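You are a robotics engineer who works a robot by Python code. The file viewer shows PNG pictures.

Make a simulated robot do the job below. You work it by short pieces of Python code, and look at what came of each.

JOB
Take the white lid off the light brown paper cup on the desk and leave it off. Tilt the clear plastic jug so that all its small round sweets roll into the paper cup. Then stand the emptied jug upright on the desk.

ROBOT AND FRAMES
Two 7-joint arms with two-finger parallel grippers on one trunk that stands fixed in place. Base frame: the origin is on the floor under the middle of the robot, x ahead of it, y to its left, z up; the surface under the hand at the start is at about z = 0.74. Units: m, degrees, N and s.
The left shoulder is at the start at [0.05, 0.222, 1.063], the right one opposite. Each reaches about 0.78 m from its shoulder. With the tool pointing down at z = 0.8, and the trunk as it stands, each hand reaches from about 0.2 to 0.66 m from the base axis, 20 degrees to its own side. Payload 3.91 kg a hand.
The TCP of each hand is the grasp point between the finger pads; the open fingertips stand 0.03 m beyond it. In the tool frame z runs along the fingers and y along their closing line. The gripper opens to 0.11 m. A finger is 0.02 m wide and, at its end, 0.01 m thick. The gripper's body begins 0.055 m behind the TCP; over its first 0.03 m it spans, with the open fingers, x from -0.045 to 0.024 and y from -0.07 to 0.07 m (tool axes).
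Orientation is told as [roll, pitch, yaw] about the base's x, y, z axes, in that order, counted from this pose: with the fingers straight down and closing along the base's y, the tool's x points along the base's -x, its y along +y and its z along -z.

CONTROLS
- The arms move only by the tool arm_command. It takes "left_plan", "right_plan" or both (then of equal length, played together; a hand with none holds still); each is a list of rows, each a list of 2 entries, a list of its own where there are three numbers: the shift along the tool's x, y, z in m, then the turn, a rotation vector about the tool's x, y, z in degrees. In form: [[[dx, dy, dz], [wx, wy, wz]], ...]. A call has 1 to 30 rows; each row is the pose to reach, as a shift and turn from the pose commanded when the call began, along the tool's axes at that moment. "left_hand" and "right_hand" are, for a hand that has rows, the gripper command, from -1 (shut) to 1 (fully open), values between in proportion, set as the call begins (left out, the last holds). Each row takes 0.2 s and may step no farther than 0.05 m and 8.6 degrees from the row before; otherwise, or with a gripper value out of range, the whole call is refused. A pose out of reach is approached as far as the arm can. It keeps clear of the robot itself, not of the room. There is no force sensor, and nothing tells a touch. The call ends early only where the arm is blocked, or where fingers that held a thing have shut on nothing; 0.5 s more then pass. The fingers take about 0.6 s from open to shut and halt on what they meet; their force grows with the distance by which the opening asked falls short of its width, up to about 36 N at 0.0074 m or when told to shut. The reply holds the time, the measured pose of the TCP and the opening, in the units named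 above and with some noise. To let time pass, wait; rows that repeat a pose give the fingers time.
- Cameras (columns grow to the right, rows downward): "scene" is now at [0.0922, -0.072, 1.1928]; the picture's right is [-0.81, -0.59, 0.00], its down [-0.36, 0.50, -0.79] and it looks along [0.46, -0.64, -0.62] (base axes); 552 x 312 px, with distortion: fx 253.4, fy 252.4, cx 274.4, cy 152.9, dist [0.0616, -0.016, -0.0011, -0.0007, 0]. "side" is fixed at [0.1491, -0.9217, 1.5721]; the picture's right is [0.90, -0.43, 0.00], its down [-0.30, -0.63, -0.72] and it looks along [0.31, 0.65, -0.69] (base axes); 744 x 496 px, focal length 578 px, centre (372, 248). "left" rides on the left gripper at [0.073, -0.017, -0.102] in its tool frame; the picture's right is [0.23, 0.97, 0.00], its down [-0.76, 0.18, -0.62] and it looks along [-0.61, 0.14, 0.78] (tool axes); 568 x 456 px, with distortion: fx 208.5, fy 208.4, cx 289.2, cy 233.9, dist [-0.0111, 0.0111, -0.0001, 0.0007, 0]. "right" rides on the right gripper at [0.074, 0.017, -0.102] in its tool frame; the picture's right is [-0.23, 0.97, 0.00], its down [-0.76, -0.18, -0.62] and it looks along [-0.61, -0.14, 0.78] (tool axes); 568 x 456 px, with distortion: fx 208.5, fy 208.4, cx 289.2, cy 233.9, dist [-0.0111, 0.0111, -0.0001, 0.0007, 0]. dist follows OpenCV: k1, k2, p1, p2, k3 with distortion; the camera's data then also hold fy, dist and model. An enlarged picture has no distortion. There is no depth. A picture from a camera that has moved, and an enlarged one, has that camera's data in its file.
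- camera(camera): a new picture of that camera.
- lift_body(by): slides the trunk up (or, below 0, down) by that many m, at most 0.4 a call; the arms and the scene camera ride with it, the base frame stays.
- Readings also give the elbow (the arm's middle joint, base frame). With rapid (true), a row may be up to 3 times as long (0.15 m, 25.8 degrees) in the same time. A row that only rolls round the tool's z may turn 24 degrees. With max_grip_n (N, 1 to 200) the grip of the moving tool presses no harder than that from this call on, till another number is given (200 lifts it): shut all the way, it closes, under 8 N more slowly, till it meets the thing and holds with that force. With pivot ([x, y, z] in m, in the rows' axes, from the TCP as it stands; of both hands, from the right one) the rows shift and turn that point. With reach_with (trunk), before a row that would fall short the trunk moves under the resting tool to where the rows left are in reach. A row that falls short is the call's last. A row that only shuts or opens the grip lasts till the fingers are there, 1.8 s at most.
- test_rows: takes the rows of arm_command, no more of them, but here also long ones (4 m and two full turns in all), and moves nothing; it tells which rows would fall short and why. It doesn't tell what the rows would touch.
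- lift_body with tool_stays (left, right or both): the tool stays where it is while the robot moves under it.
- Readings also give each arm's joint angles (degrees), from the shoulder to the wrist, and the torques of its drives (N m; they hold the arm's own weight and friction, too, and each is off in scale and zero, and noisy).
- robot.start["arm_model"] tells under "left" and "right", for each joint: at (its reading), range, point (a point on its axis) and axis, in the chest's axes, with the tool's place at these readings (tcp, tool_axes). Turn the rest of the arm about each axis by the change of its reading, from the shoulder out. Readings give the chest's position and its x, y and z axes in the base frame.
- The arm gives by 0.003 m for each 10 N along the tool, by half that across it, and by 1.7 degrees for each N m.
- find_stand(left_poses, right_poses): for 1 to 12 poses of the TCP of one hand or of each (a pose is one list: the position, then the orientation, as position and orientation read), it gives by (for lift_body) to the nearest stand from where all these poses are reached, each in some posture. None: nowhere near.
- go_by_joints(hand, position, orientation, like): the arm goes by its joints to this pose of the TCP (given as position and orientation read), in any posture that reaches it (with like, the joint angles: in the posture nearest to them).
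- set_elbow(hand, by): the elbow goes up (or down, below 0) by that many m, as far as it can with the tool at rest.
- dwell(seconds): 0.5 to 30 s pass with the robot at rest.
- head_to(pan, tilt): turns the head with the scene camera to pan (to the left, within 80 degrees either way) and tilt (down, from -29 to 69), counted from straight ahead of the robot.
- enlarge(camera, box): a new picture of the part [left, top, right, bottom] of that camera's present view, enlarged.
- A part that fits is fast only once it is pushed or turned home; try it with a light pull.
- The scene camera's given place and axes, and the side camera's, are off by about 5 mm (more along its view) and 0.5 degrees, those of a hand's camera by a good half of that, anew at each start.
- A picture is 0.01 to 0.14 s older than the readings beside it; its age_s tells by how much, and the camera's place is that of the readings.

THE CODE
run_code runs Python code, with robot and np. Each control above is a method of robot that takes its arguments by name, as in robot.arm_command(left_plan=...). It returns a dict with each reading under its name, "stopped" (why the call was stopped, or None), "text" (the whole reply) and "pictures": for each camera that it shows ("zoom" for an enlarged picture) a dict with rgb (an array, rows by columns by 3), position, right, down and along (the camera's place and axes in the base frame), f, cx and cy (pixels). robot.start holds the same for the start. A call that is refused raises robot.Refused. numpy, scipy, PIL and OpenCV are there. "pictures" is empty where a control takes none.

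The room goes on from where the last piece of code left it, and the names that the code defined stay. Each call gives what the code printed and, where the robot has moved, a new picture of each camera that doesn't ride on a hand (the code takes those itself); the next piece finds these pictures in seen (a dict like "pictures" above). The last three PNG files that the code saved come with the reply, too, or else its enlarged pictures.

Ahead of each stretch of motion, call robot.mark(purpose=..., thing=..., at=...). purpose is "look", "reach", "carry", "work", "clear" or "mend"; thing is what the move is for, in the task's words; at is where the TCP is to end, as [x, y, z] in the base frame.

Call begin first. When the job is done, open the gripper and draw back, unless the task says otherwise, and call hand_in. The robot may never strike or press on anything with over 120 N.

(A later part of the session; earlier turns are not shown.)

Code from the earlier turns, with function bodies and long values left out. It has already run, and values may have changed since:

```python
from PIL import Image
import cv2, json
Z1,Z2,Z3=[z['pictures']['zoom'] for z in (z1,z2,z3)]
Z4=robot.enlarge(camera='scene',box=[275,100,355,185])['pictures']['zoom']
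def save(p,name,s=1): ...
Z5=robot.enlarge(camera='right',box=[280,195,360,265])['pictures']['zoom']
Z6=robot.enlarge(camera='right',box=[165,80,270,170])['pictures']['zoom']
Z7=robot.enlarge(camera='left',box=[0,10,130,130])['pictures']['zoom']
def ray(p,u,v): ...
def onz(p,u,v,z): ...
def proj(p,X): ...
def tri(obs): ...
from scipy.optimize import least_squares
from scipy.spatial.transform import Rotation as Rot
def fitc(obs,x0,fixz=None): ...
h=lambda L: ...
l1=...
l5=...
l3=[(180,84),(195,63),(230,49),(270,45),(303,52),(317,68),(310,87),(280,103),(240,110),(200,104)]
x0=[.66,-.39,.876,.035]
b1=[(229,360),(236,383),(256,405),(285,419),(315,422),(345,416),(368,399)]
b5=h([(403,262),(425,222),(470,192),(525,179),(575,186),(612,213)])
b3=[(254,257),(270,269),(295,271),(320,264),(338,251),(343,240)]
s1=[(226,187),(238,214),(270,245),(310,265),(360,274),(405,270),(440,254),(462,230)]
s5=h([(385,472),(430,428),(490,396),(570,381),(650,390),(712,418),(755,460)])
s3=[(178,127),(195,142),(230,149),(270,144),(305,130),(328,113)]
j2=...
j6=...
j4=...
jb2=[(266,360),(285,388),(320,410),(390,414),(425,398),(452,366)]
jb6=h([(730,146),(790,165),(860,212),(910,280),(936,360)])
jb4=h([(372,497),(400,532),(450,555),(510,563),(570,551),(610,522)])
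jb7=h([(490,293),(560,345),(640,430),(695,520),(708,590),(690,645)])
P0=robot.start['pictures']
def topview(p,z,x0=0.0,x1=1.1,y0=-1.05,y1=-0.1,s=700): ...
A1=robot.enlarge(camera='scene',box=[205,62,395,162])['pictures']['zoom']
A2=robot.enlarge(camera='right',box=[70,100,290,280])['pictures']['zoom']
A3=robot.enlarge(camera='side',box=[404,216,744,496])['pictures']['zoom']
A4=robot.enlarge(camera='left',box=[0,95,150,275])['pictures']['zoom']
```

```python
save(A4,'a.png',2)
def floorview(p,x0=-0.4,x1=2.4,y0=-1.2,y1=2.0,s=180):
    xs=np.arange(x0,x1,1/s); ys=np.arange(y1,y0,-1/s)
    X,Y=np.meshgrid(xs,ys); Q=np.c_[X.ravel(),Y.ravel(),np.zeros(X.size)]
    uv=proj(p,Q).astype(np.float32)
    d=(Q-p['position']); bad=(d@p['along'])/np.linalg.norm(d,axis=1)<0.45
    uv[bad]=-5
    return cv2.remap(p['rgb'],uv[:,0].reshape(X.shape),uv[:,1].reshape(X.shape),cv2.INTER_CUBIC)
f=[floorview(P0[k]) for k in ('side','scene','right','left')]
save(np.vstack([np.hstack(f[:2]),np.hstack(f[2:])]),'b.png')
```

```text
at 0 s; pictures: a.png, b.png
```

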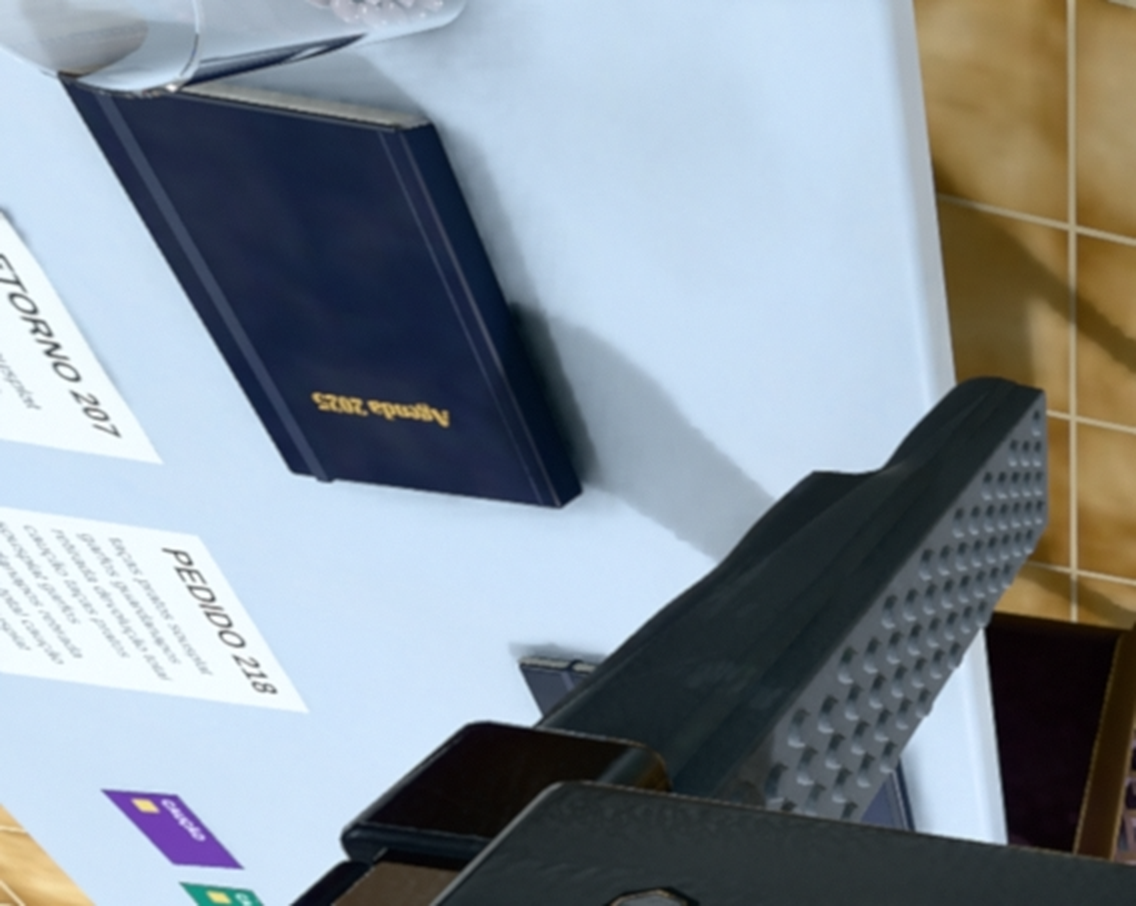

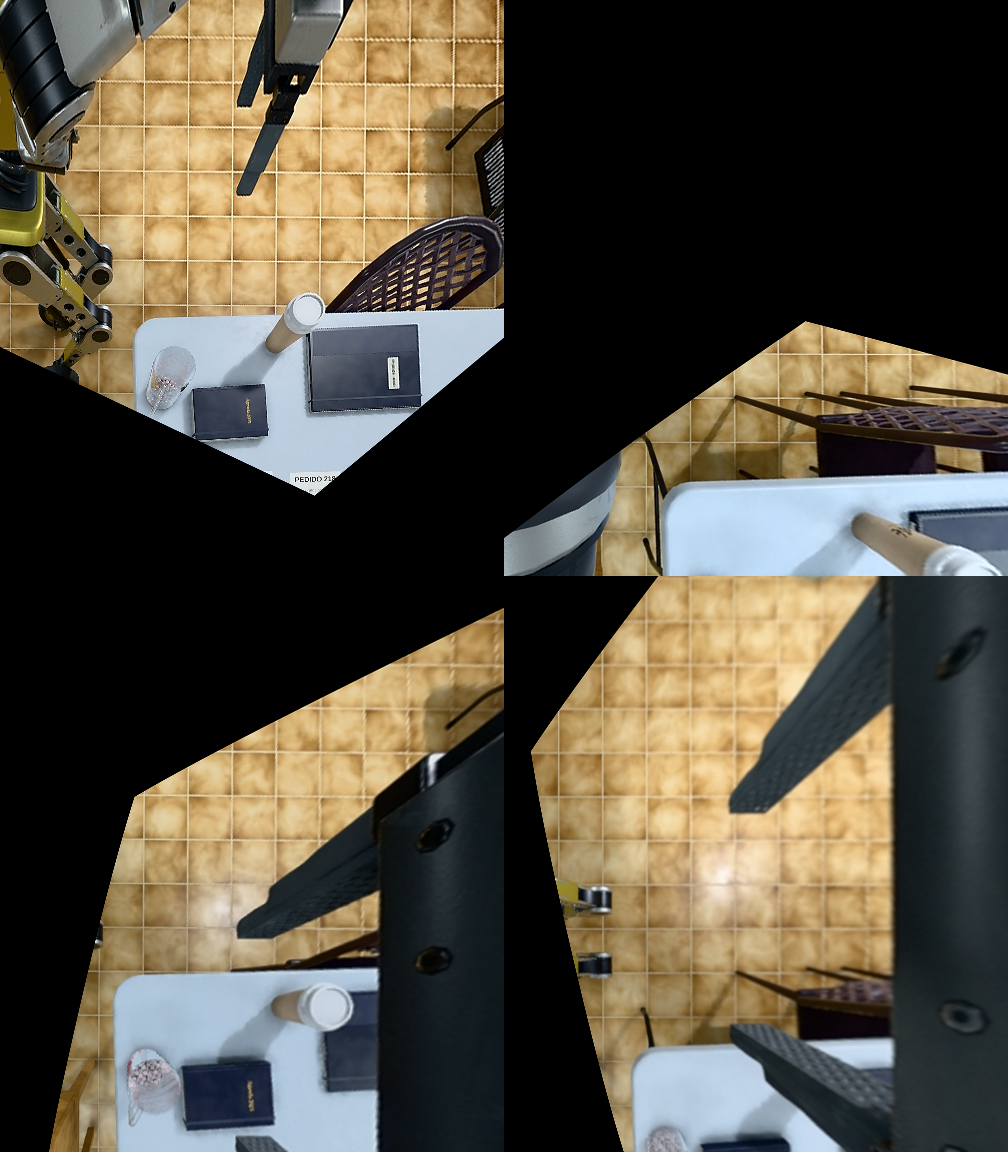

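```python
from scipy.ndimage import map_coordinates, gaussian_filter1d
def gridpts(p,g):
    gx,gy,pitch,th=g
    im=p['rgb'].astype(float); H,W=im.shape[:2]
    out=[]
    c,s=np.cos(th),np.sin(th)
    offs=np.linspace(-0.04,0.04,81); al=np.linspace(-0.05,0.05,15)
    for ax in (0,1):
        for i in range(-3,9):
            for j in range(-6,9):
                a,b=(i,j+0.5) if ax==0 else (i+0.5,j)
                C=np.array([gx+pitch*(c*a-s*b),gy+pitch*(s*a+c*b),0])
                n=np.array([c,s,0]) if ax==0 else np.array([-s,c,0]); t=np.array([-n[1],n[0],0])
                d=C-p['position']
                if d@p['along']/np.linalg.norm(d)<0.5 or np.linalg.norm(d)>p['f']/100: continue
                Q=(C+offs[:,None,None]*n+al[None,:,None]*t).reshape(-1,3)
                uv=proj(p,Q)-0.5
                if uv.min()<2 or uv[:,0].max()>W-3 or uv[:,1].max()>H-3: continue
                v=np.stack([map_coordinates(im[...,k],[uv[:,1],uv[:,0]],order=1) for k in range(3)],-1).reshape(81,15,3)
                if (v[...,0]-v[...,2]).min()<15 or v[...,0].min()<90: continue
                pr=v[...,2].mean(1)+v[...,1].mean(1); dg=gaussian_filter1d(pr,2)-gaussian_filter1d(pr,8,mode='nearest')
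                k=np.argmax(dg)
                if k<8 or k>72 or dg[k]<12: continue
                kk=k+0.5*(dg[k-1]-dg[k+1])/(dg[k-1]-2*dg[k]+dg[k+1])
                X=C+(-0.04+kk*0.001)*n
                out.append((ax,i if ax==0 else j,*proj(p,X)[0],-0.04+kk*0.001))
    return out
g0=[0.155,0.065,0.244,0]
GP={k:gridpts(P0[k],g0) for k in P0}
print({k:(len(v),np.round(np.std([a[4] for a in v]),4)) for k,v in GP.items()})
LM={'R_nr':[('scene',A1,531,303),('right',A2,607,499)],
'R_nl':[('scene',A1,336,245),('left',A4,163,463),('side',A3,1125,962)],
'R_fr':[('scene',A1,682,182),('right',A2,323,571)],
'R_fl':[('scene',A1,501,135),('right',A2,465,732)],
'P_nr':[('scene',A1,279,221),('left',A4,196,536),('side',A3,1229,917)],
'P_nl':[('scene',A1,117,171),('left',A4,309,713),('side',A3,1470,771),('right',A2,831,862)],
'b1':[('scene',A1,440,521),('left',A4,400,130),('side',A3,340,702),('right',A2,908,267)],
'b2':[('scene',A1,107,399),('left',A4,560,508),('side',A3,708,513),('right',A2,1036,590)],
'b3':[('scene',A1,268,284),('left',A4,291,473),('side',A3,930,762),('right',A2,830,642)],
'f1':[('scene',A1,24,284),('left',A4,518,663),('side',A3,1043,534),('right',A2,997,754)],
'c1':[('scene',A1,133,79),('left',A4,177,795)],'c2':[('scene',A1,52,62),('left',A4,244,870)],'c3':[('scene',A1,174,56),('left',A4,101,789)],
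}
CIR={'lid':([('side',Z1,l1),('right',Z5,l5)],[.662,-.39,.876,.039]),
'cupfoot':([('side',Z1,b1),('right',Z5,b5),('scene',Z3,b3)],[.662,-.39,.745,.03]),
'skirt':([('side',Z1,s1),('right',Z5,s5),('scene',Z3,s3)],[.662,-.39,.85,.045]),
'jugrim':([('side',Z2,j2),('right',Z6,j6),('scene',Z4,j4)],[.33,-.537,.888,.051]),
'jugfoot':([('side',Z2,jb2),('right',Z6,jb6),('scene',Z4,jb4),('left',Z7,jb7)],[.33,-.537,.75,.046])}
cams=['side','scene','right','left']
def adj(p,e):
    M=np.c_[p['right'],p['down'],p['along']]
    q=dict(p); q['position']=np.array(p['position'])+M@e[:3]
    M2=M@Rot.from_rotvec(e[3:]).as_matrix(); q['right'],q['down'],q['along']=M2.T
    return q
lk=list(LM); 
x0=np.r_[np.zeros(24),g0,0.745,np.concatenate([tri([(p,u/2,v/2) for _,p,u,v in LM[k]])[0] for k in lk]),[.662,-.39,.876,.039,.03,.85,.045,.33,-.537,.888,.051,.75,.046]]
def unpack(x):
    E={c:x[6*i:6*i+6] for i,c in enumerate(cams)}; g=x[24:28]; zt=x[28]; L=x[29:29+3*len(lk)].reshape(-1,3); c=x[29+3*len(lk):]
    C={'lid':[c[0],c[1],c[2],c[3]],'cupfoot':[c[0],c[1],zt,c[4]],'skirt':[c[0],c[1],c[5],c[6]],'jugrim':c[7:11],'jugfoot':[c[7],c[8],c[11],c[12]]}
    return E,g,zt,L,C
def res(x):
    E,g,zt,L,C=unpack(x); r=[]
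    for c in cams:
        s=1 if c in('side','scene') else 0.6
        r+=list(E[c][:3]/(np.array([.003,.003,.005])*s))+list(E[c][3:]/(np.radians(0.35)*s))
        p=adj(P0[c],E[c])
        for ax,i,u,v,_ in GP[c]:
            X=onz(p,u,v,0); n=np.array([np.cos(g[3]),np.sin(g[3])]) if ax==0 else np.array([-np.sin(g[3]),np.cos(g[3])])
            r.append(((X[:2]-g[:2])@n-i*g[2])/0.003)
    for k,X in zip(lk,L):
        for c,p,u,v in LM[k]: r+=list((proj(adj(p,E[c]),X)[0]-[u/2,v/2])/(0.7 if k[0] in 'RPc' else 1.2))
        if k[0] in 'RPc': r.append((X[2]-zt-0.0005)/0.0005)
    for k,(obs,_) in CIR.items():
        cc=C[k]
        for c,p,pts in obs:
            p=adj(p,E[c])
            for u,v in pts:
                X=onz(p,u,v,cc[2]); r.append((np.hypot(X[0]-cc[0],X[1]-cc[1])-cc[3])/0.001)
    return np.array(r)
sol=least_squares(res,x0,loss='soft_l1',x_scale=0.003,max_nfev=25)
E,g,zt,L,C=unpack(sol.x)
print(np.sqrt(np.mean(sol.fun**2)),np.median(abs(sol.fun)))
for c in cams: print(c,E[c][:3],np.degrees(E[c][3:]))
print(g,zt); print({k:np.array(v) for k,v in C.items()}); print(dict(zip(lk,L)))
```

```text
{'scene': (10, np.float64(0.0083)), 'right': (33, np.float64(0.0069)), 'left': (51, np.float64(0.0065)), 'side': (98, np.float64(0.0069))}
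0.44730471551484674 0.17876478936009738
side [-0.0018  0.0024 -0.0008] [-0.1203  0.1206 -0.4245]
scene [-0.0015 -0.0036  0.0073] [-0.4346 -0.5213  0.2991]
right [-0.0002  0.0006 -0.0029] [-0.1081  0.0389 -0.3311]
left [ 0.0011 -0.0006  0.0035] [-0.0101  0.028   0.1896]
[ 0.1498  0.049   0.2448 -0.0005] 0.7416318472672078
{'lid': array([ 0.6658, -0.3895,  0.8734,  0.0394]), 'cupfoot': array([ 0.6658, -0.3895,  0.7416,  0.0299]), 'skirt': array([ 0.6658, -0.3895,  0.85  ,  0.0468]), 'jugrim': array([ 0.3324, -0.5391,  0.8819,  0.0513]), 'jugfoot': array([ 0.3324, -0.5391,  0.7426,  0.0456])}
{'R_nr': array([ 0.5127, -0.7698,  0.7422]), 'R_nl': array([ 0.6587, -0.7634,  0.7419]), 'R_fr': array([ 0.5195, -0.9777,  0.7421]), 'R_fl': array([ 0.6662, -0.9721,  0.7422]), 'P_nr': array([ 0.711 , -0.7678,  0.7424]), 'P_nl': array([ 0.8581, -0.7632,  0.7422]), 'b1': array([ 0.4163, -0.5345,  0.7633]), 'b2': array([ 0.622 , -0.5211,  0.7635]), 'b3': array([ 0.6321, -0.6665,  0.7641]), 'f1': array([ 0.7654, -0.5925,  0.7534]), 'c1': array([ 0.973 , -0.898 ,  0.7421]), 'c2': array([ 1.057 , -0.8884,  0.7421]), 'c3': array([ 0.9791, -0.9519,  0.7421])}
at 0 s; pictures: none, as the robot has not moved
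```

```python
ZT=0.7416; CUP=np.array([0.6658,-0.3895]); JUG=np.array([0.3324,-0.5391])
def circ(c,z,r,n=48):
    a=np.linspace(0,2*np.pi,n,endpoint=False); return np.c_[c[0]+r*np.cos(a),c[1]+r*np.sin(a),np.full(n,z)]
def overlay(p,sets,s=2):
    im=np.array(Image.fromarray(p['rgb']).resize((p['rgb'].shape[1]*s,p['rgb'].shape[0]*s),Image.LANCZOS))
    cols=[(255,0,0),(0,200,0),(0,0,255),(255,0,255),(255,160,0),(0,255,255)]
    for i,S in enumerate(sets):
        for u,v in proj(p,S)*s:
            if abs(u)<5000 and abs(v)<5000: cv2.circle(im,(int(round(u-.5)),int(round(v-.5))),2,cols[i%6],-1)
    return im
cs=[circ(CUP,.8734,.0394),circ(CUP,.850,.0468),circ(CUP,.860,.0455),circ(CUP,ZT,.030),circ(CUP,.83,.0405)]
save(overlay(adj(Z1,E['side']),cs),'a.png'); save(overlay(adj(Z3,E['scene']),cs,3),'b.png')
# handle in its own plane
hd=onz(adj(Z2,E['side']),359,462,0.86)[:2]-JUG; hang=np.arctan2(hd[1],hd[0]); print('handle heading',np.degrees(hang))
n=np.array([-np.sin(hang),np.cos(hang),0]); t=np.array([np.cos(hang),np.sin(hang),0])
for nm,u,v in [('top att',655,143),('top bend',722,132),('out',738,160),('out low',705,300),('low',655,338)]:
    o,d=ray(adj(Z4,E['scene']),u/2,v/2); X=o+d*((np.r_[JUG,0]-o)@n)/(d@n); print(nm,(X-np.r_[JUG,0])@t,X[2])
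# chair back: assume plane y = const
sc=adj(P0['scene'],E['scene']); sd=adj(P0['side'],E['side'])
print('chair foot',onz(sc,151,279,0))
for y in (-0.15,-0.2,-0.25):
    o=[]
    for p,u,v in [(sd,535,245),(sd,548,185),(sd,580,146),(sd,620,131),(sc,125,210),(sc,80,150),(sc,45,126),(sc,0,110)]:
        a,d=ray(p,u,v); o.append((a+d*(y-a[1])/d[1])[[0,2]].round(2).tolist())
    print(y,o)
AM=robot.start['arm_model']
def fk(side,q,cz,allp=False):
    m=AM[side]; R=np.eye(3); t=np.zeros(3); pts=[]
    for i in range(7):
        a=np.array(m['axis'][i]);a=a/np.linalg.norm(a); p=np.array(m['point'][i]); pts.append(R@p+t+[0,0,cz])
        Ri=Rot.from_rotvec(a*np.radians(q[i]-m['at'][i])).as_matrix()
        t=t+R@(p-Ri@p); R=R@Ri
    P=R@np.array(m['tcp'])+t+[0,0,cz]; RR=R@np.array(m['tool_axes']).T
    return (P,RR,np.array(pts)) if allp else (P,RR)
def ik(side,P,R,cz,q0,w=0.0003):
    rg=np.array(AM[side]['range'],float)
    q0=np.clip(q0,rg[:,0]+1e-3,rg[:,1]-1e-3)
    def r(q):
        p,RR=fk(side,q,cz); return np.r_[(p-P)*10,Rot.from_matrix(RR@R.T).as_rotvec()*2,(q-q0)*w]
    s=least_squares(r,q0,bounds=(rg[:,0],rg[:,1])); return s.x,np.linalg.norm(s.fun[:3])/10,np.degrees(np.linalg.norm(s.fun[3:6])/2)
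R0=np.diag([-1.,1,-1])
def R_of(o): return Rot.from_euler('xyz',o,degrees=True).as_matrix()@R0
def o_of(R): return Rot.from_matrix(R@R0.T).as_euler('xyz',degrees=True)
def HP(head,pitch,up=True):
    h_,p_=np.radians([head,pitch]); z=np.array([np.cos(h_)*np.cos(p_),np.sin(h_)*np.cos(p_),-np.sin(p_)])
    x=np.array([np.cos(h_)*np.sin(p_),np.sin(h_)*np.sin(p_),np.cos(p_)])*(1 if up else -1)
    return np.c_[x,np.cross(z,x),z]
for s_ in ('left','right'): print(fk(s_,np.zeros(7),1.0619))
```

```text
handle heading -115.99872037556742
top att 0.05364308797309019 0.866320377586052
top bend 0.0823915483319342 0.8622640428583923
out 0.0919099137433525 0.848390501312142
out low 0.08790726290863313 0.79024176106873
low 0.06685606484615696 0.7805540361558935
chair foot [ 0.8978 -0.1956  0.    ]
-0.15 [[0.97, 0.57], [0.96, 0.77], [1.02, 0.85], [1.13, 0.86], [0.45, 0.86], [0.5, 0.96], [0.62, 0.96], [1.06, 0.84]]
-0.2 [[0.91, 0.64], [0.9, 0.82], [0.96, 0.9], [1.06, 0.91], [0.69, 0.64], [0.77, 0.81], [0.98, 0.8], [1.72, 0.6]]
-0.25 [[0.86, 0.7], [0.85, 0.87], [0.91, 0.95], [1.0, 0.95], [0.94, 0.41], [1.05, 0.65], [1.35, 0.64], [2.39, 0.37]]
(array([0.05  , 0.2224, 0.2863]), array([[-1.    ,  0.0001,  0.0001],
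       [ 0.0001,  1.    ,  0.0001],
       [-0.0001,  0.0001, -1.    ]]))
(array([ 0.0499, -0.2222,  0.2863]), array([[-1.    , -0.    , -0.0002],
       [-0.    ,  1.    ,  0.0001],
       [ 0.0002,  0.0001, -1.    ]]))
at 0 s; pictures: a.png, b.png
```

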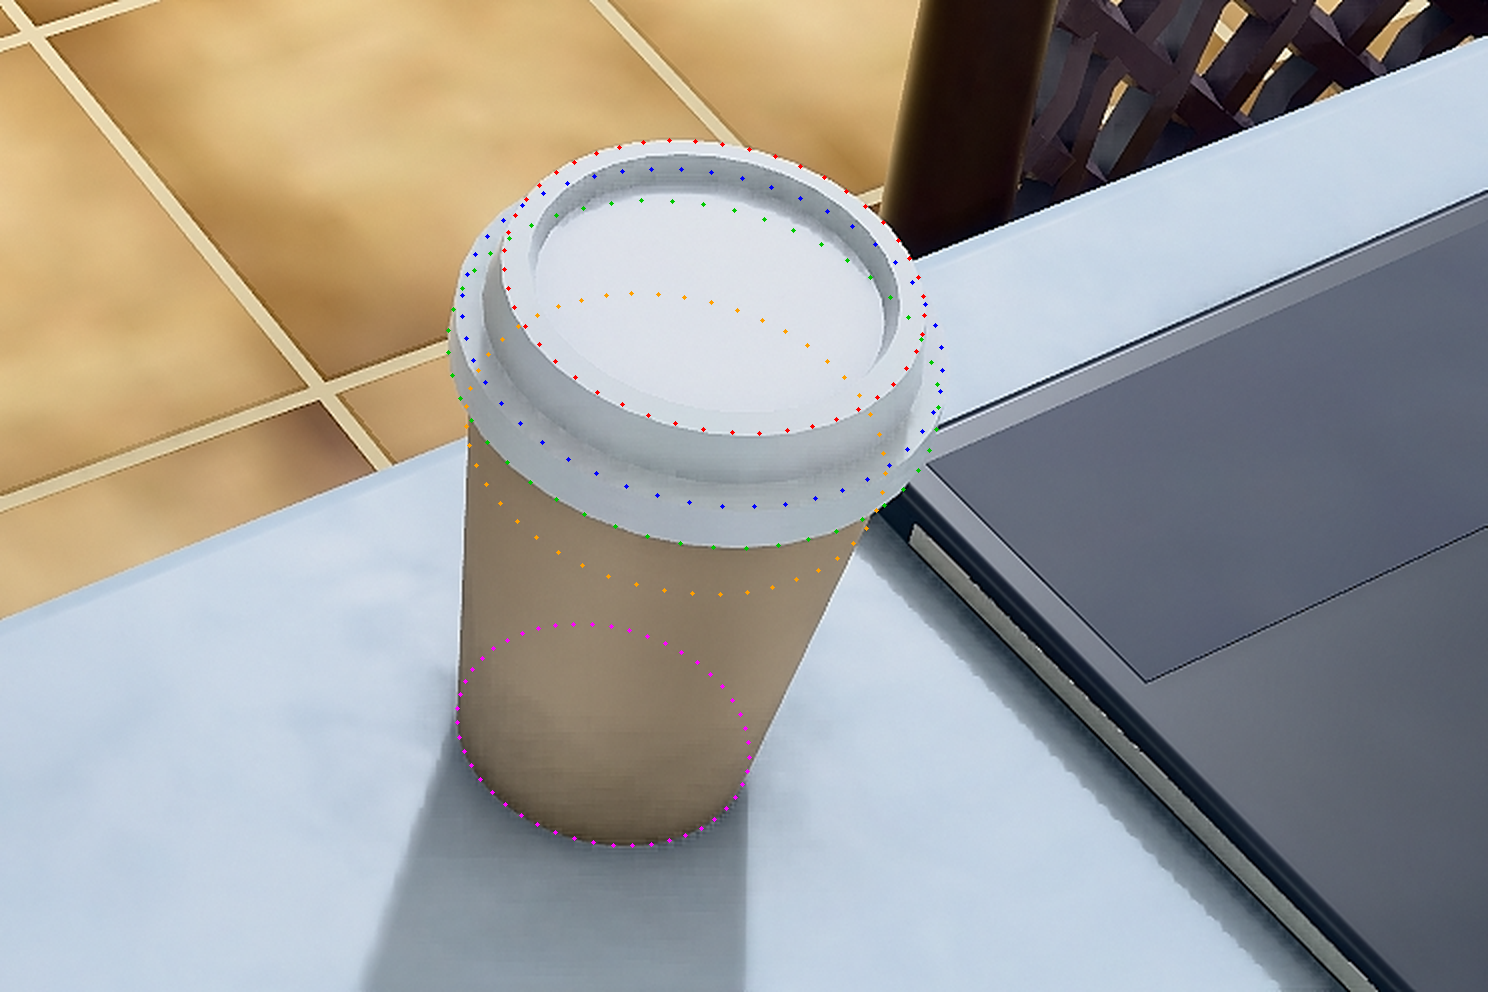

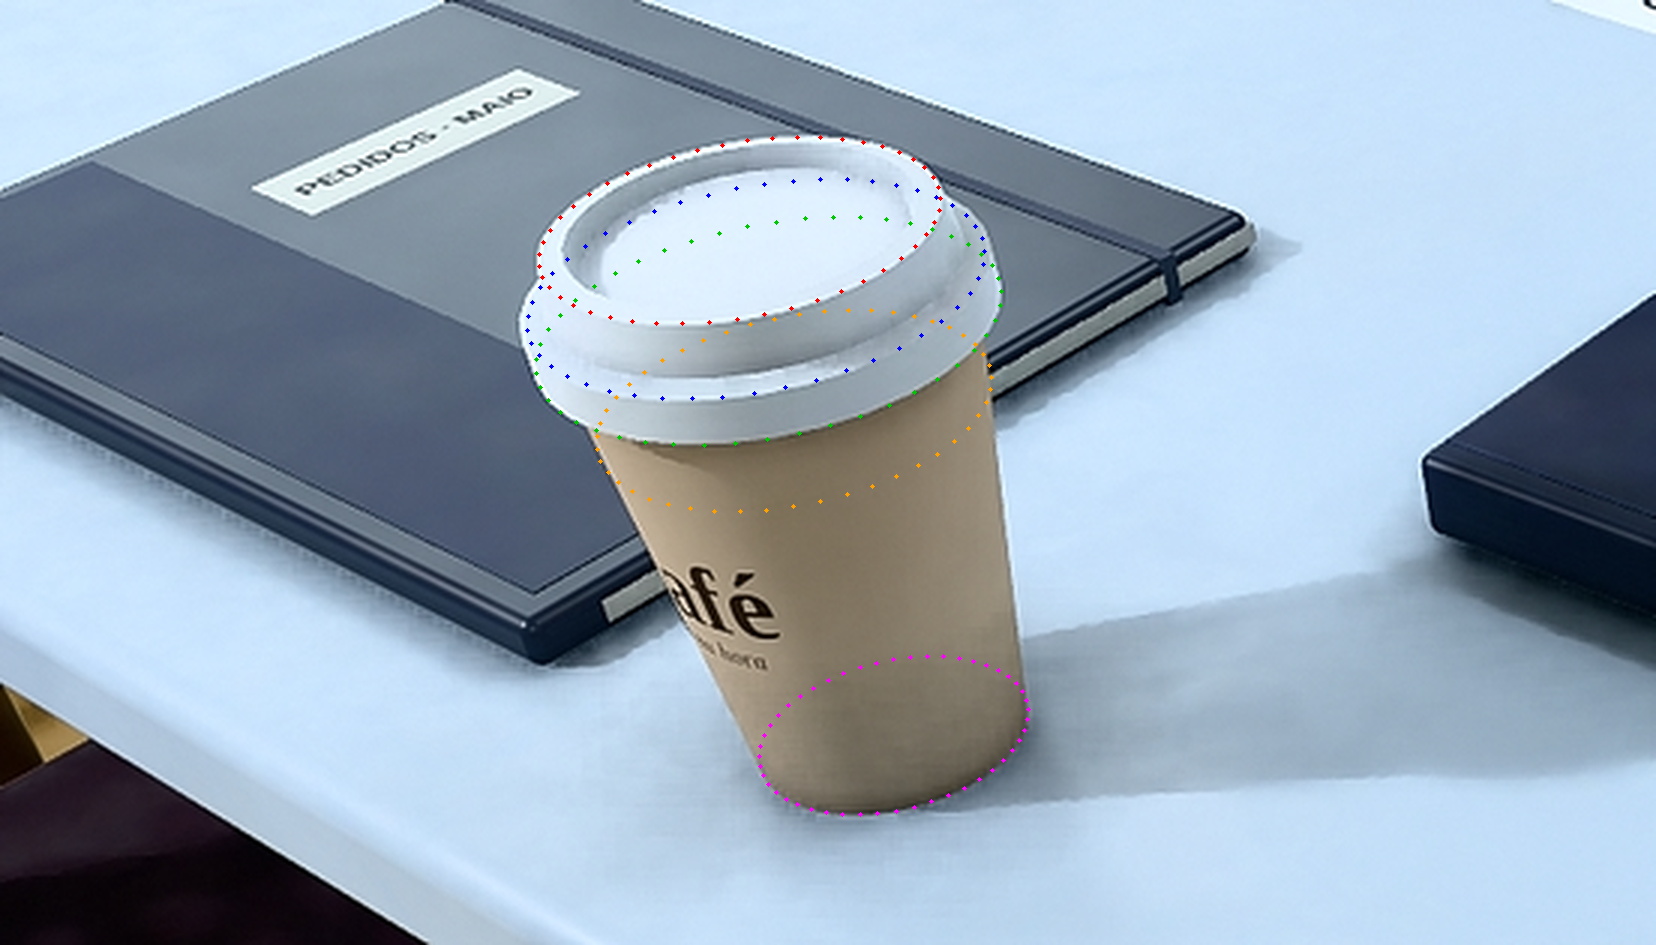

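```python
G1=robot.enlarge(camera='side',box=[230,0,450,200])['pictures']['zoom']
Pr=np.array(robot.start['right_position']);Rr=R_of([0,0,0])
fing=np.array([[x,y,z] for x in(-.01,.01) for y in(-.055,.055,-.065) for z in (0.03,0,-0.055)])
save(overlay(adj(G1,E['side']),[Pr+fing@Rr.T,[Pr+Rr@[.074,.017,-.102]]]),'a.png')
G2=robot.enlarge(camera='right',box=[330,150,480,270])['pictures']['zoom']
save(overlay(adj(G2,E['right']),[Pr+fing@Rr.T]),'b.png')
cz=1.0619
qR=np.array([30,30,0,70,0,0,0.]);qL=np.array([60,0,-40,40,0,0,0.])
def show(side,P,R,cz,q0,name=''):
    q,e,a=ik(side,np.array(P,float),R,cz,q0); pts=fk(side,q,cz,True)[2]
    print(name,q.round(0),round(e,4),round(a,1),'elbow',pts[3].round(3),'wrist',pts[5].round(3),'d',np.linalg.norm(pts[5]-pts[1]).round(3)); return q
show('right',[.654,-.387,.815],HP(-10,6),cz,qR,'cup')
for hd in (20,35,45): show('right',[.47,-.24,.89],HP(hd,6),cz,qR,'meet%d'%hd)
for hd in (-50,-65,-80): show('left',[.47,-.23,.95],HP(hd,30),cz,qL,'meetL%d'%hd)
for c_ in (1.06,1.0,0.95):
  for P in ([.36,-.365,.765],[.40,-.365,.765],[.44,-.365,.765]): show('left',P,HP(-58,30),c_,qL,'lid down %.2f'%c_)
for c_ in (1.06,1.0):
  show('right',[.329,-.532,.815],HP(-65,5),c_,qR,'jug');show('right',[.285,-.44,.825],HP(-65,5),c_,qR,'prejug')
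```

```text
cup [ 37.  45. -47.  73. -39. -27. -81.] 0.0 0.0 elbow [ 0.193 -0.422  0.893] wrist [ 0.468 -0.354  0.835] d 0.494
meet20 [ 13.  72. -40. 127. -34. -27. -82.] 0.0 0.0 elbow [ 0.088 -0.501  0.964] wrist [ 0.292 -0.305  0.91 ] d 0.298
meet35 [  1.  69. -21. 119. -59.   0. -59.] 0.0 0.0 elbow [ 0.071 -0.498  0.949] wrist [ 0.315 -0.348  0.91 ] d 0.331
meet45 [ -1.  59. -10. 113. -55.  22. -68.] 0.0 0.0 elbow [ 0.067 -0.477  0.907] wrist [ 0.336 -0.374  0.91 ] d 0.358
meetL-50 [ 131.  -23. -136.   87.   19.  -18.  -38.] 0.0 0.0 elbow [0.261 0.093 1.229] wrist [ 0.364 -0.104  1.045] d 0.453
meetL-65 [  80.   -0.  -81.   83. -124.   41.   27.] 0.0 0.0 elbow [0.343 0.2   1.012] wrist [ 0.401 -0.081  1.045] d 0.464
meetL-80 [ 102.   -2. -110.   75.  -49.   16.  -26.] 0.0 0.0 elbow [0.342 0.193 1.117] wrist [ 0.442 -0.068  1.045] d 0.488
lid down 1.06 [  48.  -23.  -90.   63.    6.  -36. -129.] 0.0205 3.0 elbow [0.248 0.088 0.882] wrist [ 0.276 -0.199  0.856] d 0.519
lid down 1.06 [  52.  -23.  -90.   58.   12.  -31. -131.] 0.0258 3.2 elbow [0.261 0.088 0.898] wrist [ 0.313 -0.194  0.857] d 0.532
lid down 1.06 [  56.  -23.  -90.   52.   19.  -25. -135.] 0.0344 3.4 elbow [0.271 0.088 0.911] wrist [ 0.348 -0.186  0.859] d 0.544
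lid down 1.00 [  58.  -23.  -90.   70.   14.  -43. -127.] 0.0178 3.0 elbow [0.275 0.088 0.857] wrist [ 0.278 -0.201  0.854] d 0.502
lid down 1.00 [  61.  -23.  -90.   64.   20.  -37. -130.] 0.0202 3.0 elbow [0.284 0.088 0.873] wrist [ 0.315 -0.199  0.855] d 0.518
lid down 1.00 [  64.  -23.  -90.   57.   26.  -31. -135.] 0.0262 3.3 elbow [0.29  0.088 0.885] wrist [ 0.351 -0.193  0.855] d 0.533
lid down 0.95 [  67.  -23.  -90.   74.   22.  -46. -124.] 0.0178 3.3 elbow [0.296 0.088 0.848] wrist [ 0.28  -0.201  0.854] d 0.491
lid down 0.95 [  70.  -23.  -90.   68.   27.  -40. -128.] 0.0184 3.0 elbow [0.301 0.088 0.861] wrist [ 0.316 -0.201  0.855] d 0.509
lid down 0.95 [  73.  -23.  -90.   61.   34.  -34. -133.] 0.0226 3.2 elbow [0.304 0.088 0.87 ] wrist [ 0.353 -0.196  0.854] d 0.526
jug [ -12.   77.  -31.  119.  -24. -101.  -60.] 0.0 0.0 elbow [ 0.05  -0.509  0.979] wrist [ 0.249 -0.36   0.831] d 0.333
prejug [ -31.   23.    0.  133.  -64.  -81. -100.] 0.0 0.0 elbow [-0.074 -0.338  0.815] wrist [ 0.205 -0.268  0.841] d 0.272
jug [  -5.   90.  -35.  127.  -12. -104.  -56.] 0.0 0.0 elbow [ 0.065 -0.52   0.987] wrist [ 0.249 -0.36   0.831] d 0.295
prejug [ -23.   61.  -14.  142.  -41. -115.  -88.] 0.0 0.0 elbow [ 0.01  -0.481  0.857] wrist [ 0.205 -0.268  0.841] d 0.226
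at 0 s; pictures: a.png, b.png
```

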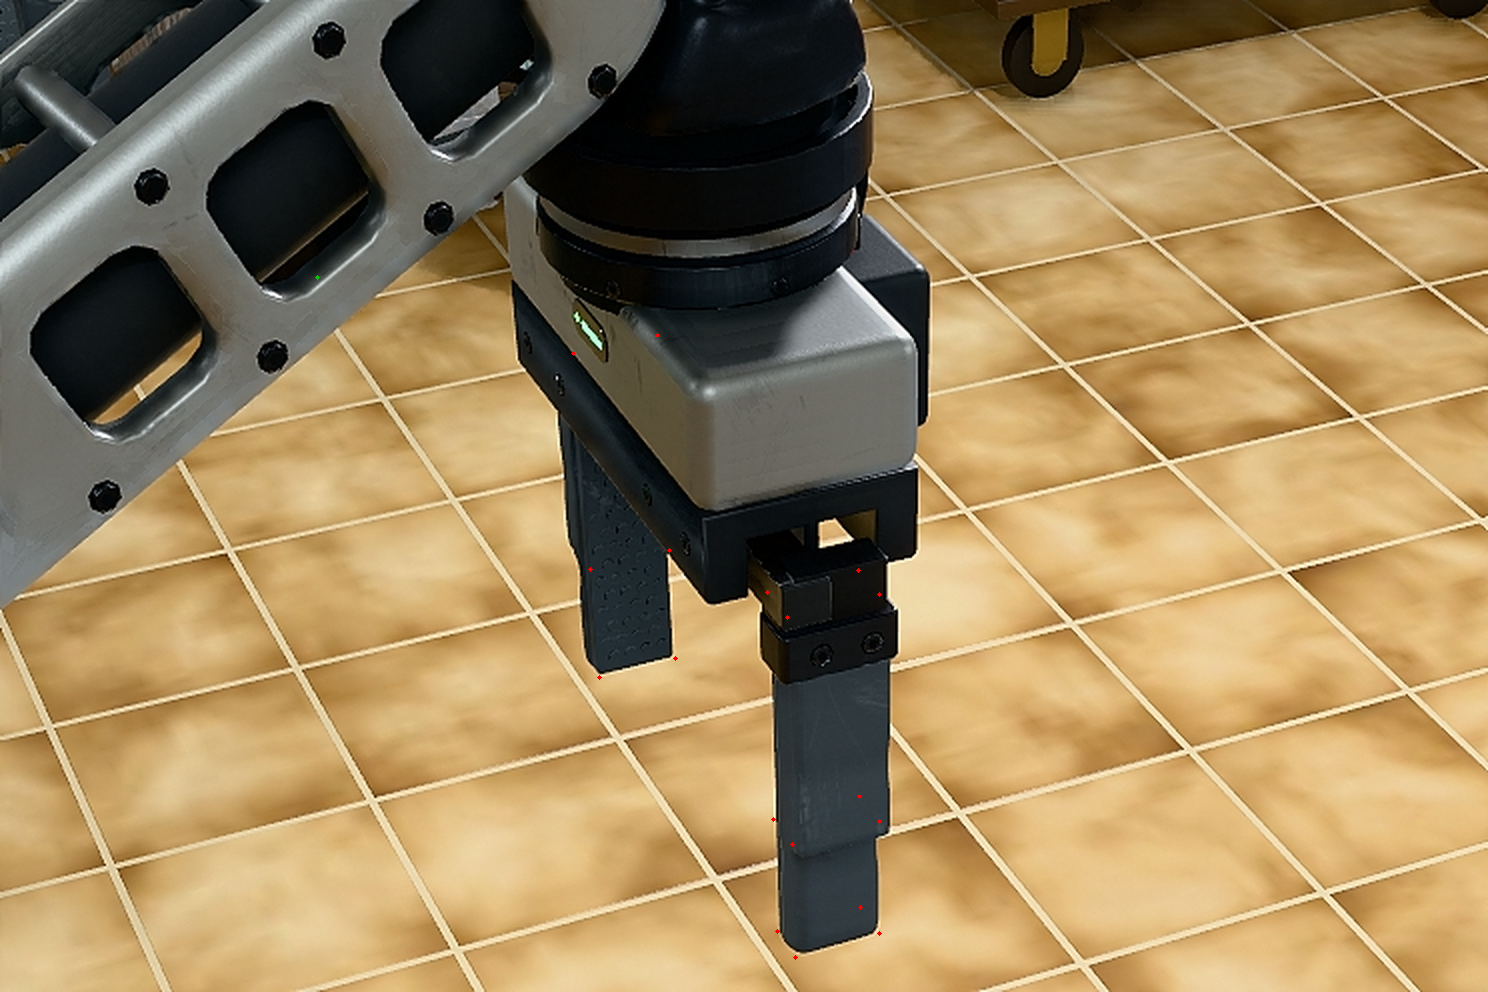

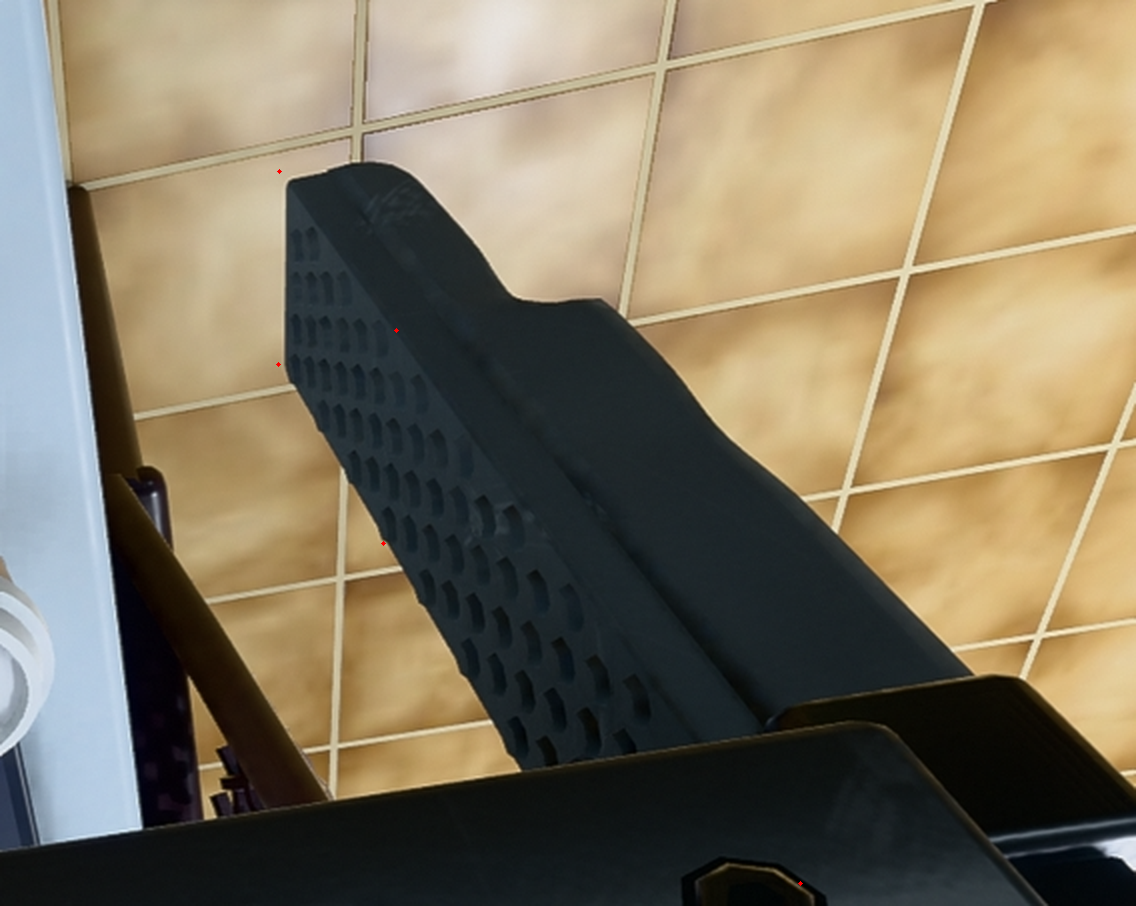

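```python
def pose(P,R): return [float(v) for v in list(P)+list(o_of(R))]
for hd,pt in ((-75,25),(-88,25),(-80,18),(-80,32)):
  for P in ([.36,-.35,.765],[.36,-.365,.765],[.40,-.35,.765],[.33,-.36,.765]):
    try:
        r=robot.find_stand(left_poses=[pose(P,HP(hd,pt))]); print(hd,pt,P,r['text'])
    except Exception as e: print(e)
```

```text
-75 25 [0.36, -0.35, 0.765] by: -0.2
-75 25 [0.36, -0.365, 0.765] by: -0.2
-75 25 [0.4, -0.35, 0.765] by: -0.2
-75 25 [0.33, -0.36, 0.765] by: -0.2
-88 25 [0.36, -0.35, 0.765] by: -0.2
-88 25 [0.36, -0.365, 0.765] by: -0.2
-88 25 [0.4, -0.35, 0.765] by: -0.2
-88 25 [0.33, -0.36, 0.765] by: -0.2
-80 18 [0.36, -0.35, 0.765] by: -0.2
-80 18 [0.36, -0.365, 0.765] by: -0.2
-80 18 [0.4, -0.35, 0.765] by: -0.2
-80 18 [0.33, -0.36, 0.765] by: -0.2
-80 32 [0.36, -0.35, 0.765] by: -0.2
-80 32 [0.36, -0.365, 0.765] by: None
-80 32 [0.4, -0.35, 0.765] by: -0.2
-80 32 [0.33, -0.36, 0.765] by: -0.2
at 0 s; pictures: scene, side
```

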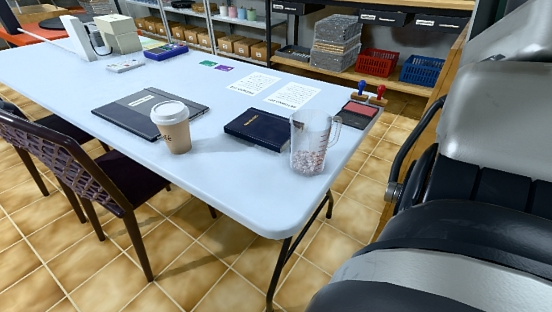

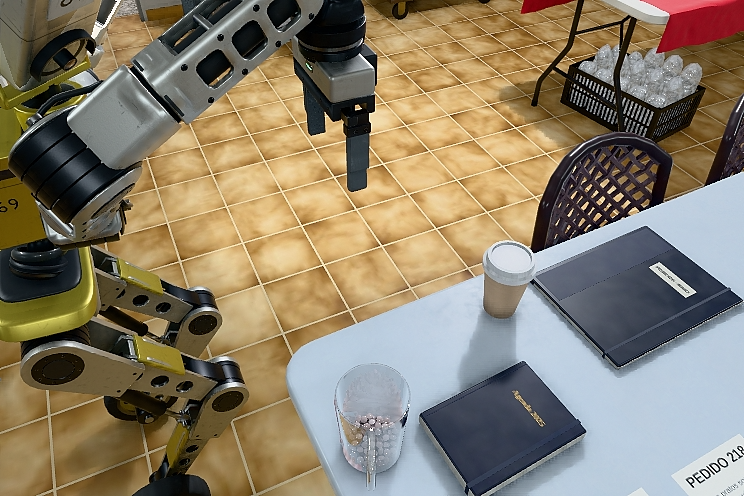

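```python
for dz in (0.04,0.08,0.12,0.16):
  for hd,pt in ((-80,20),(-80,28)):
    o=[]
    for P in ([.33,-.355,.765],[.37,-.355,.765],[.40,-.355,.765],[.43,-.355,.765],[.37,-.37,.765]):
        r=robot.find_stand(left_poses=[pose(np.array(P)+[0,0,dz],HP(hd,pt))]); o.append(r['by'])
    print(dz,hd,pt,o)
from scipy.spatial.transform import Slerp
CMD={s:(np.array(robot.start[s+'_position']),R_of(robot.start[s+'_orientation'])) for s in ('left','right')}
def rows(side,poses,base=None):
    P,R=base or CMD[side]
    return [[(R.T@(np.array(p)-P)).tolist(),Rot.from_matrix(R.T@r).as_rotvec(degrees=True).tolist()] for p,r in poses]
def hp_path(P0_,h0,p0,P1,h1,p1,n):
    return [(np.array(P0_)+(np.array(P1)-P0_)*t,HP(h0+(h1-h0)*t,p0+(p1-p0)*t)) for t in np.arange(1,n+1)/n]
pr=hp_path(CMD['right'][0],180,90,[.55,-.37,.86],-10,6,28)
print(robot.test_rows(right_plan=rows('right',pr))['text'])
for dz in (0,0.08,0.12,0.2):
  pl=hp_path(CMD['left'][0],180,90,[.42,-.15,1.0+dz],290,24,18)+hp_path(np.array([.42,-.15,1.0+dz]),290,24,[.38,-.355,.765+dz],280,24,10)
  print(dz,robot.test_rows(left_plan=rows('left',pl))['text'])
```

```text
0.04 -80 20 [-0.2, -0.2, -0.2, -0.2, -0.2]
0.04 -80 28 [-0.1, -0.1, -0.1, -0.2, None]
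0.08 -80 20 [-0.1, -0.1, -0.1, -0.1, -0.1]
0.08 -80 28 [-0.1, -0.1, -0.1, -0.1, None]
0.12 -80 20 [-0.1, -0.1, -0.1, -0.1, -0.1]
0.12 -80 28 [-0.1, -0.1, -0.1, -0.1, None]
0.16 -80 20 [0.0, 0.0, 0.0, 0.0, 0.0]
0.16 -80 28 [0.0, 0.0, 0.0, 0.0, None]
right hand would fall short: row 27 (row 27: joint 2, 5 at its end (1 is at the shoulder); short by 0.01 m and 231.0 degrees; another posture of the arm reaches the last pose; with reach_with the robot looks for a place from which the rows are in reach)
0 left hand would fall short: row 28 (row 28: joint 2 at its end (1 is at the shoulder); short by 0.019 m and 1.0 degrees; the last pose is in reach with the trunk moved by -0.05 m; with reach_with the robot looks for a place from which the rows are in reach)
0.08 every row is in reach
0.12 every row is in reach
0.2 left hand would fall short: row 28 (row 28: joint 2 at its end (1 is at the shoulder); short by 0.008 m and 0.0 degrees; another posture of the arm reaches the last pose; with reach_with the robot looks for a place from which the rows are in reach)
at 0 s; pictures: scene, side
```

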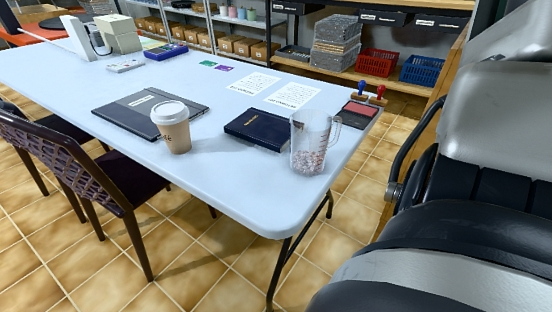

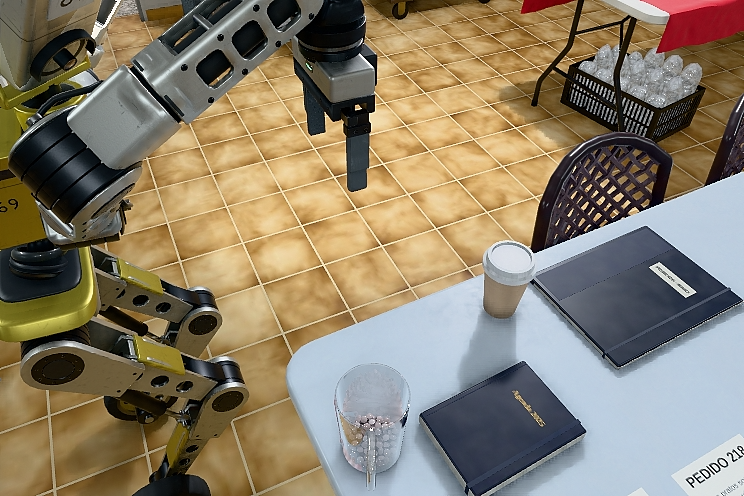

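```python
def slerp_path(A,B,n,ease=False):
    t=np.arange(1,n+1)/n
    if ease: t=0.5-0.5*np.cos(np.pi*t)
    rv=Rot.from_matrix(A[1].T@B[1]).as_rotvec()
    return [(np.array(A[0])+(np.array(B[0])-A[0])*s,A[1]@Rot.from_rotvec(rv*s).as_matrix()) for s in t]
for dz in (0,0.06):
 for hd,pt in ((-85,10),(-85,18),(-75,14)):
  for lid in ([.34,-.37],[.38,-.37],[.42,-.37]):
    R=HP(hd,pt); P=np.r_[lid,ZT+0.014+dz]-0.018*R[:,2]
    M=(np.array([.44,-.2,.98+dz]),HP(-65,pt))
    pl=slerp_path(CMD['left'],M,18)+slerp_path(M,(P,R),10)
    print(dz,hd,pt,lid,robot.test_rows(left_plan=rows('left',pl))['text'][:170])
```

```text
0 -85 10 [0.34, -0.37] left hand would fall short: row 28 (row 28: the arm would meet the robot's body; short by 0.007 m and 0.0 degrees; the last pose is in reach with the trunk moved by -0.05
0 -85 10 [0.38, -0.37] left hand would fall short: row 28 (row 28: the arm would meet the robot's body; short by 0.02 m and 1.0 degrees; the last pose is in reach with the trunk moved by -0.05 
0 -85 10 [0.42, -0.37] left hand would fall short: row 27, 28 (row 27: the arm would meet the robot's body; short by 0.005 m and 0.0 degrees; the last pose is in reach with the trunk moved by -
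0 -85 18 [0.34, -0.37] every row is in reach
0 -85 18 [0.38, -0.37] left hand would fall short: row 28 (row 28: the arm would meet the robot's body; short by 0.015 m and 1.0 degrees; the last pose is in reach with the trunk moved by -0.05
0 -85 18 [0.42, -0.37] left hand would fall short: row 27, 28 (row 27: the arm would meet the robot's body; short by 0.006 m and 0.0 degrees; the last pose is in reach with the trunk moved by -
0 -75 14 [0.34, -0.37] left hand would fall short: row 28 (row 28: the arm would meet the robot's body; short by 0.004 m and 0.0 degrees; another posture of the arm reaches the last pose; with 
0 -75 14 [0.38, -0.37] left hand would fall short: row 28 (row 28: the arm would meet the robot's body; short by 0.009 m and 0.0 degrees; the last pose is in reach with the trunk moved by -0.05
0 -75 14 [0.42, -0.37] left hand would fall short: row 28 (row 28: the arm would meet the robot's body; short by 0.021 m and 1.0 degrees; the last pose is in reach with the trunk moved by -0.1 
0.06 -85 10 [0.34, -0.37] every row is in reach
0.06 -85 10 [0.38, -0.37] every row is in reach
0.06 -85 10 [0.42, -0.37] left hand would fall short: row 28 (row 28: joint 2 at its end (1 is at the shoulder); short by 0.006 m and 0.0 degrees; the last pose is in reach with the trunk moved by
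0.06 -85 18 [0.34, -0.37] every row is in reach
0.06 -85 18 [0.38, -0.37] every row is in reach
0.06 -85 18 [0.42, -0.37] left hand would fall short: row 28 (row 28: the arm would meet the robot's body; short by 0.008 m and 1.0 degrees; the last pose is in reach with the trunk moved by -0.05
0.06 -75 14 [0.34, -0.37] every row is in reach
0.06 -75 14 [0.38, -0.37] every row is in reach
0.06 -75 14 [0.42, -0.37] every row is in reach
at 0 s; pictures: scene, side
```

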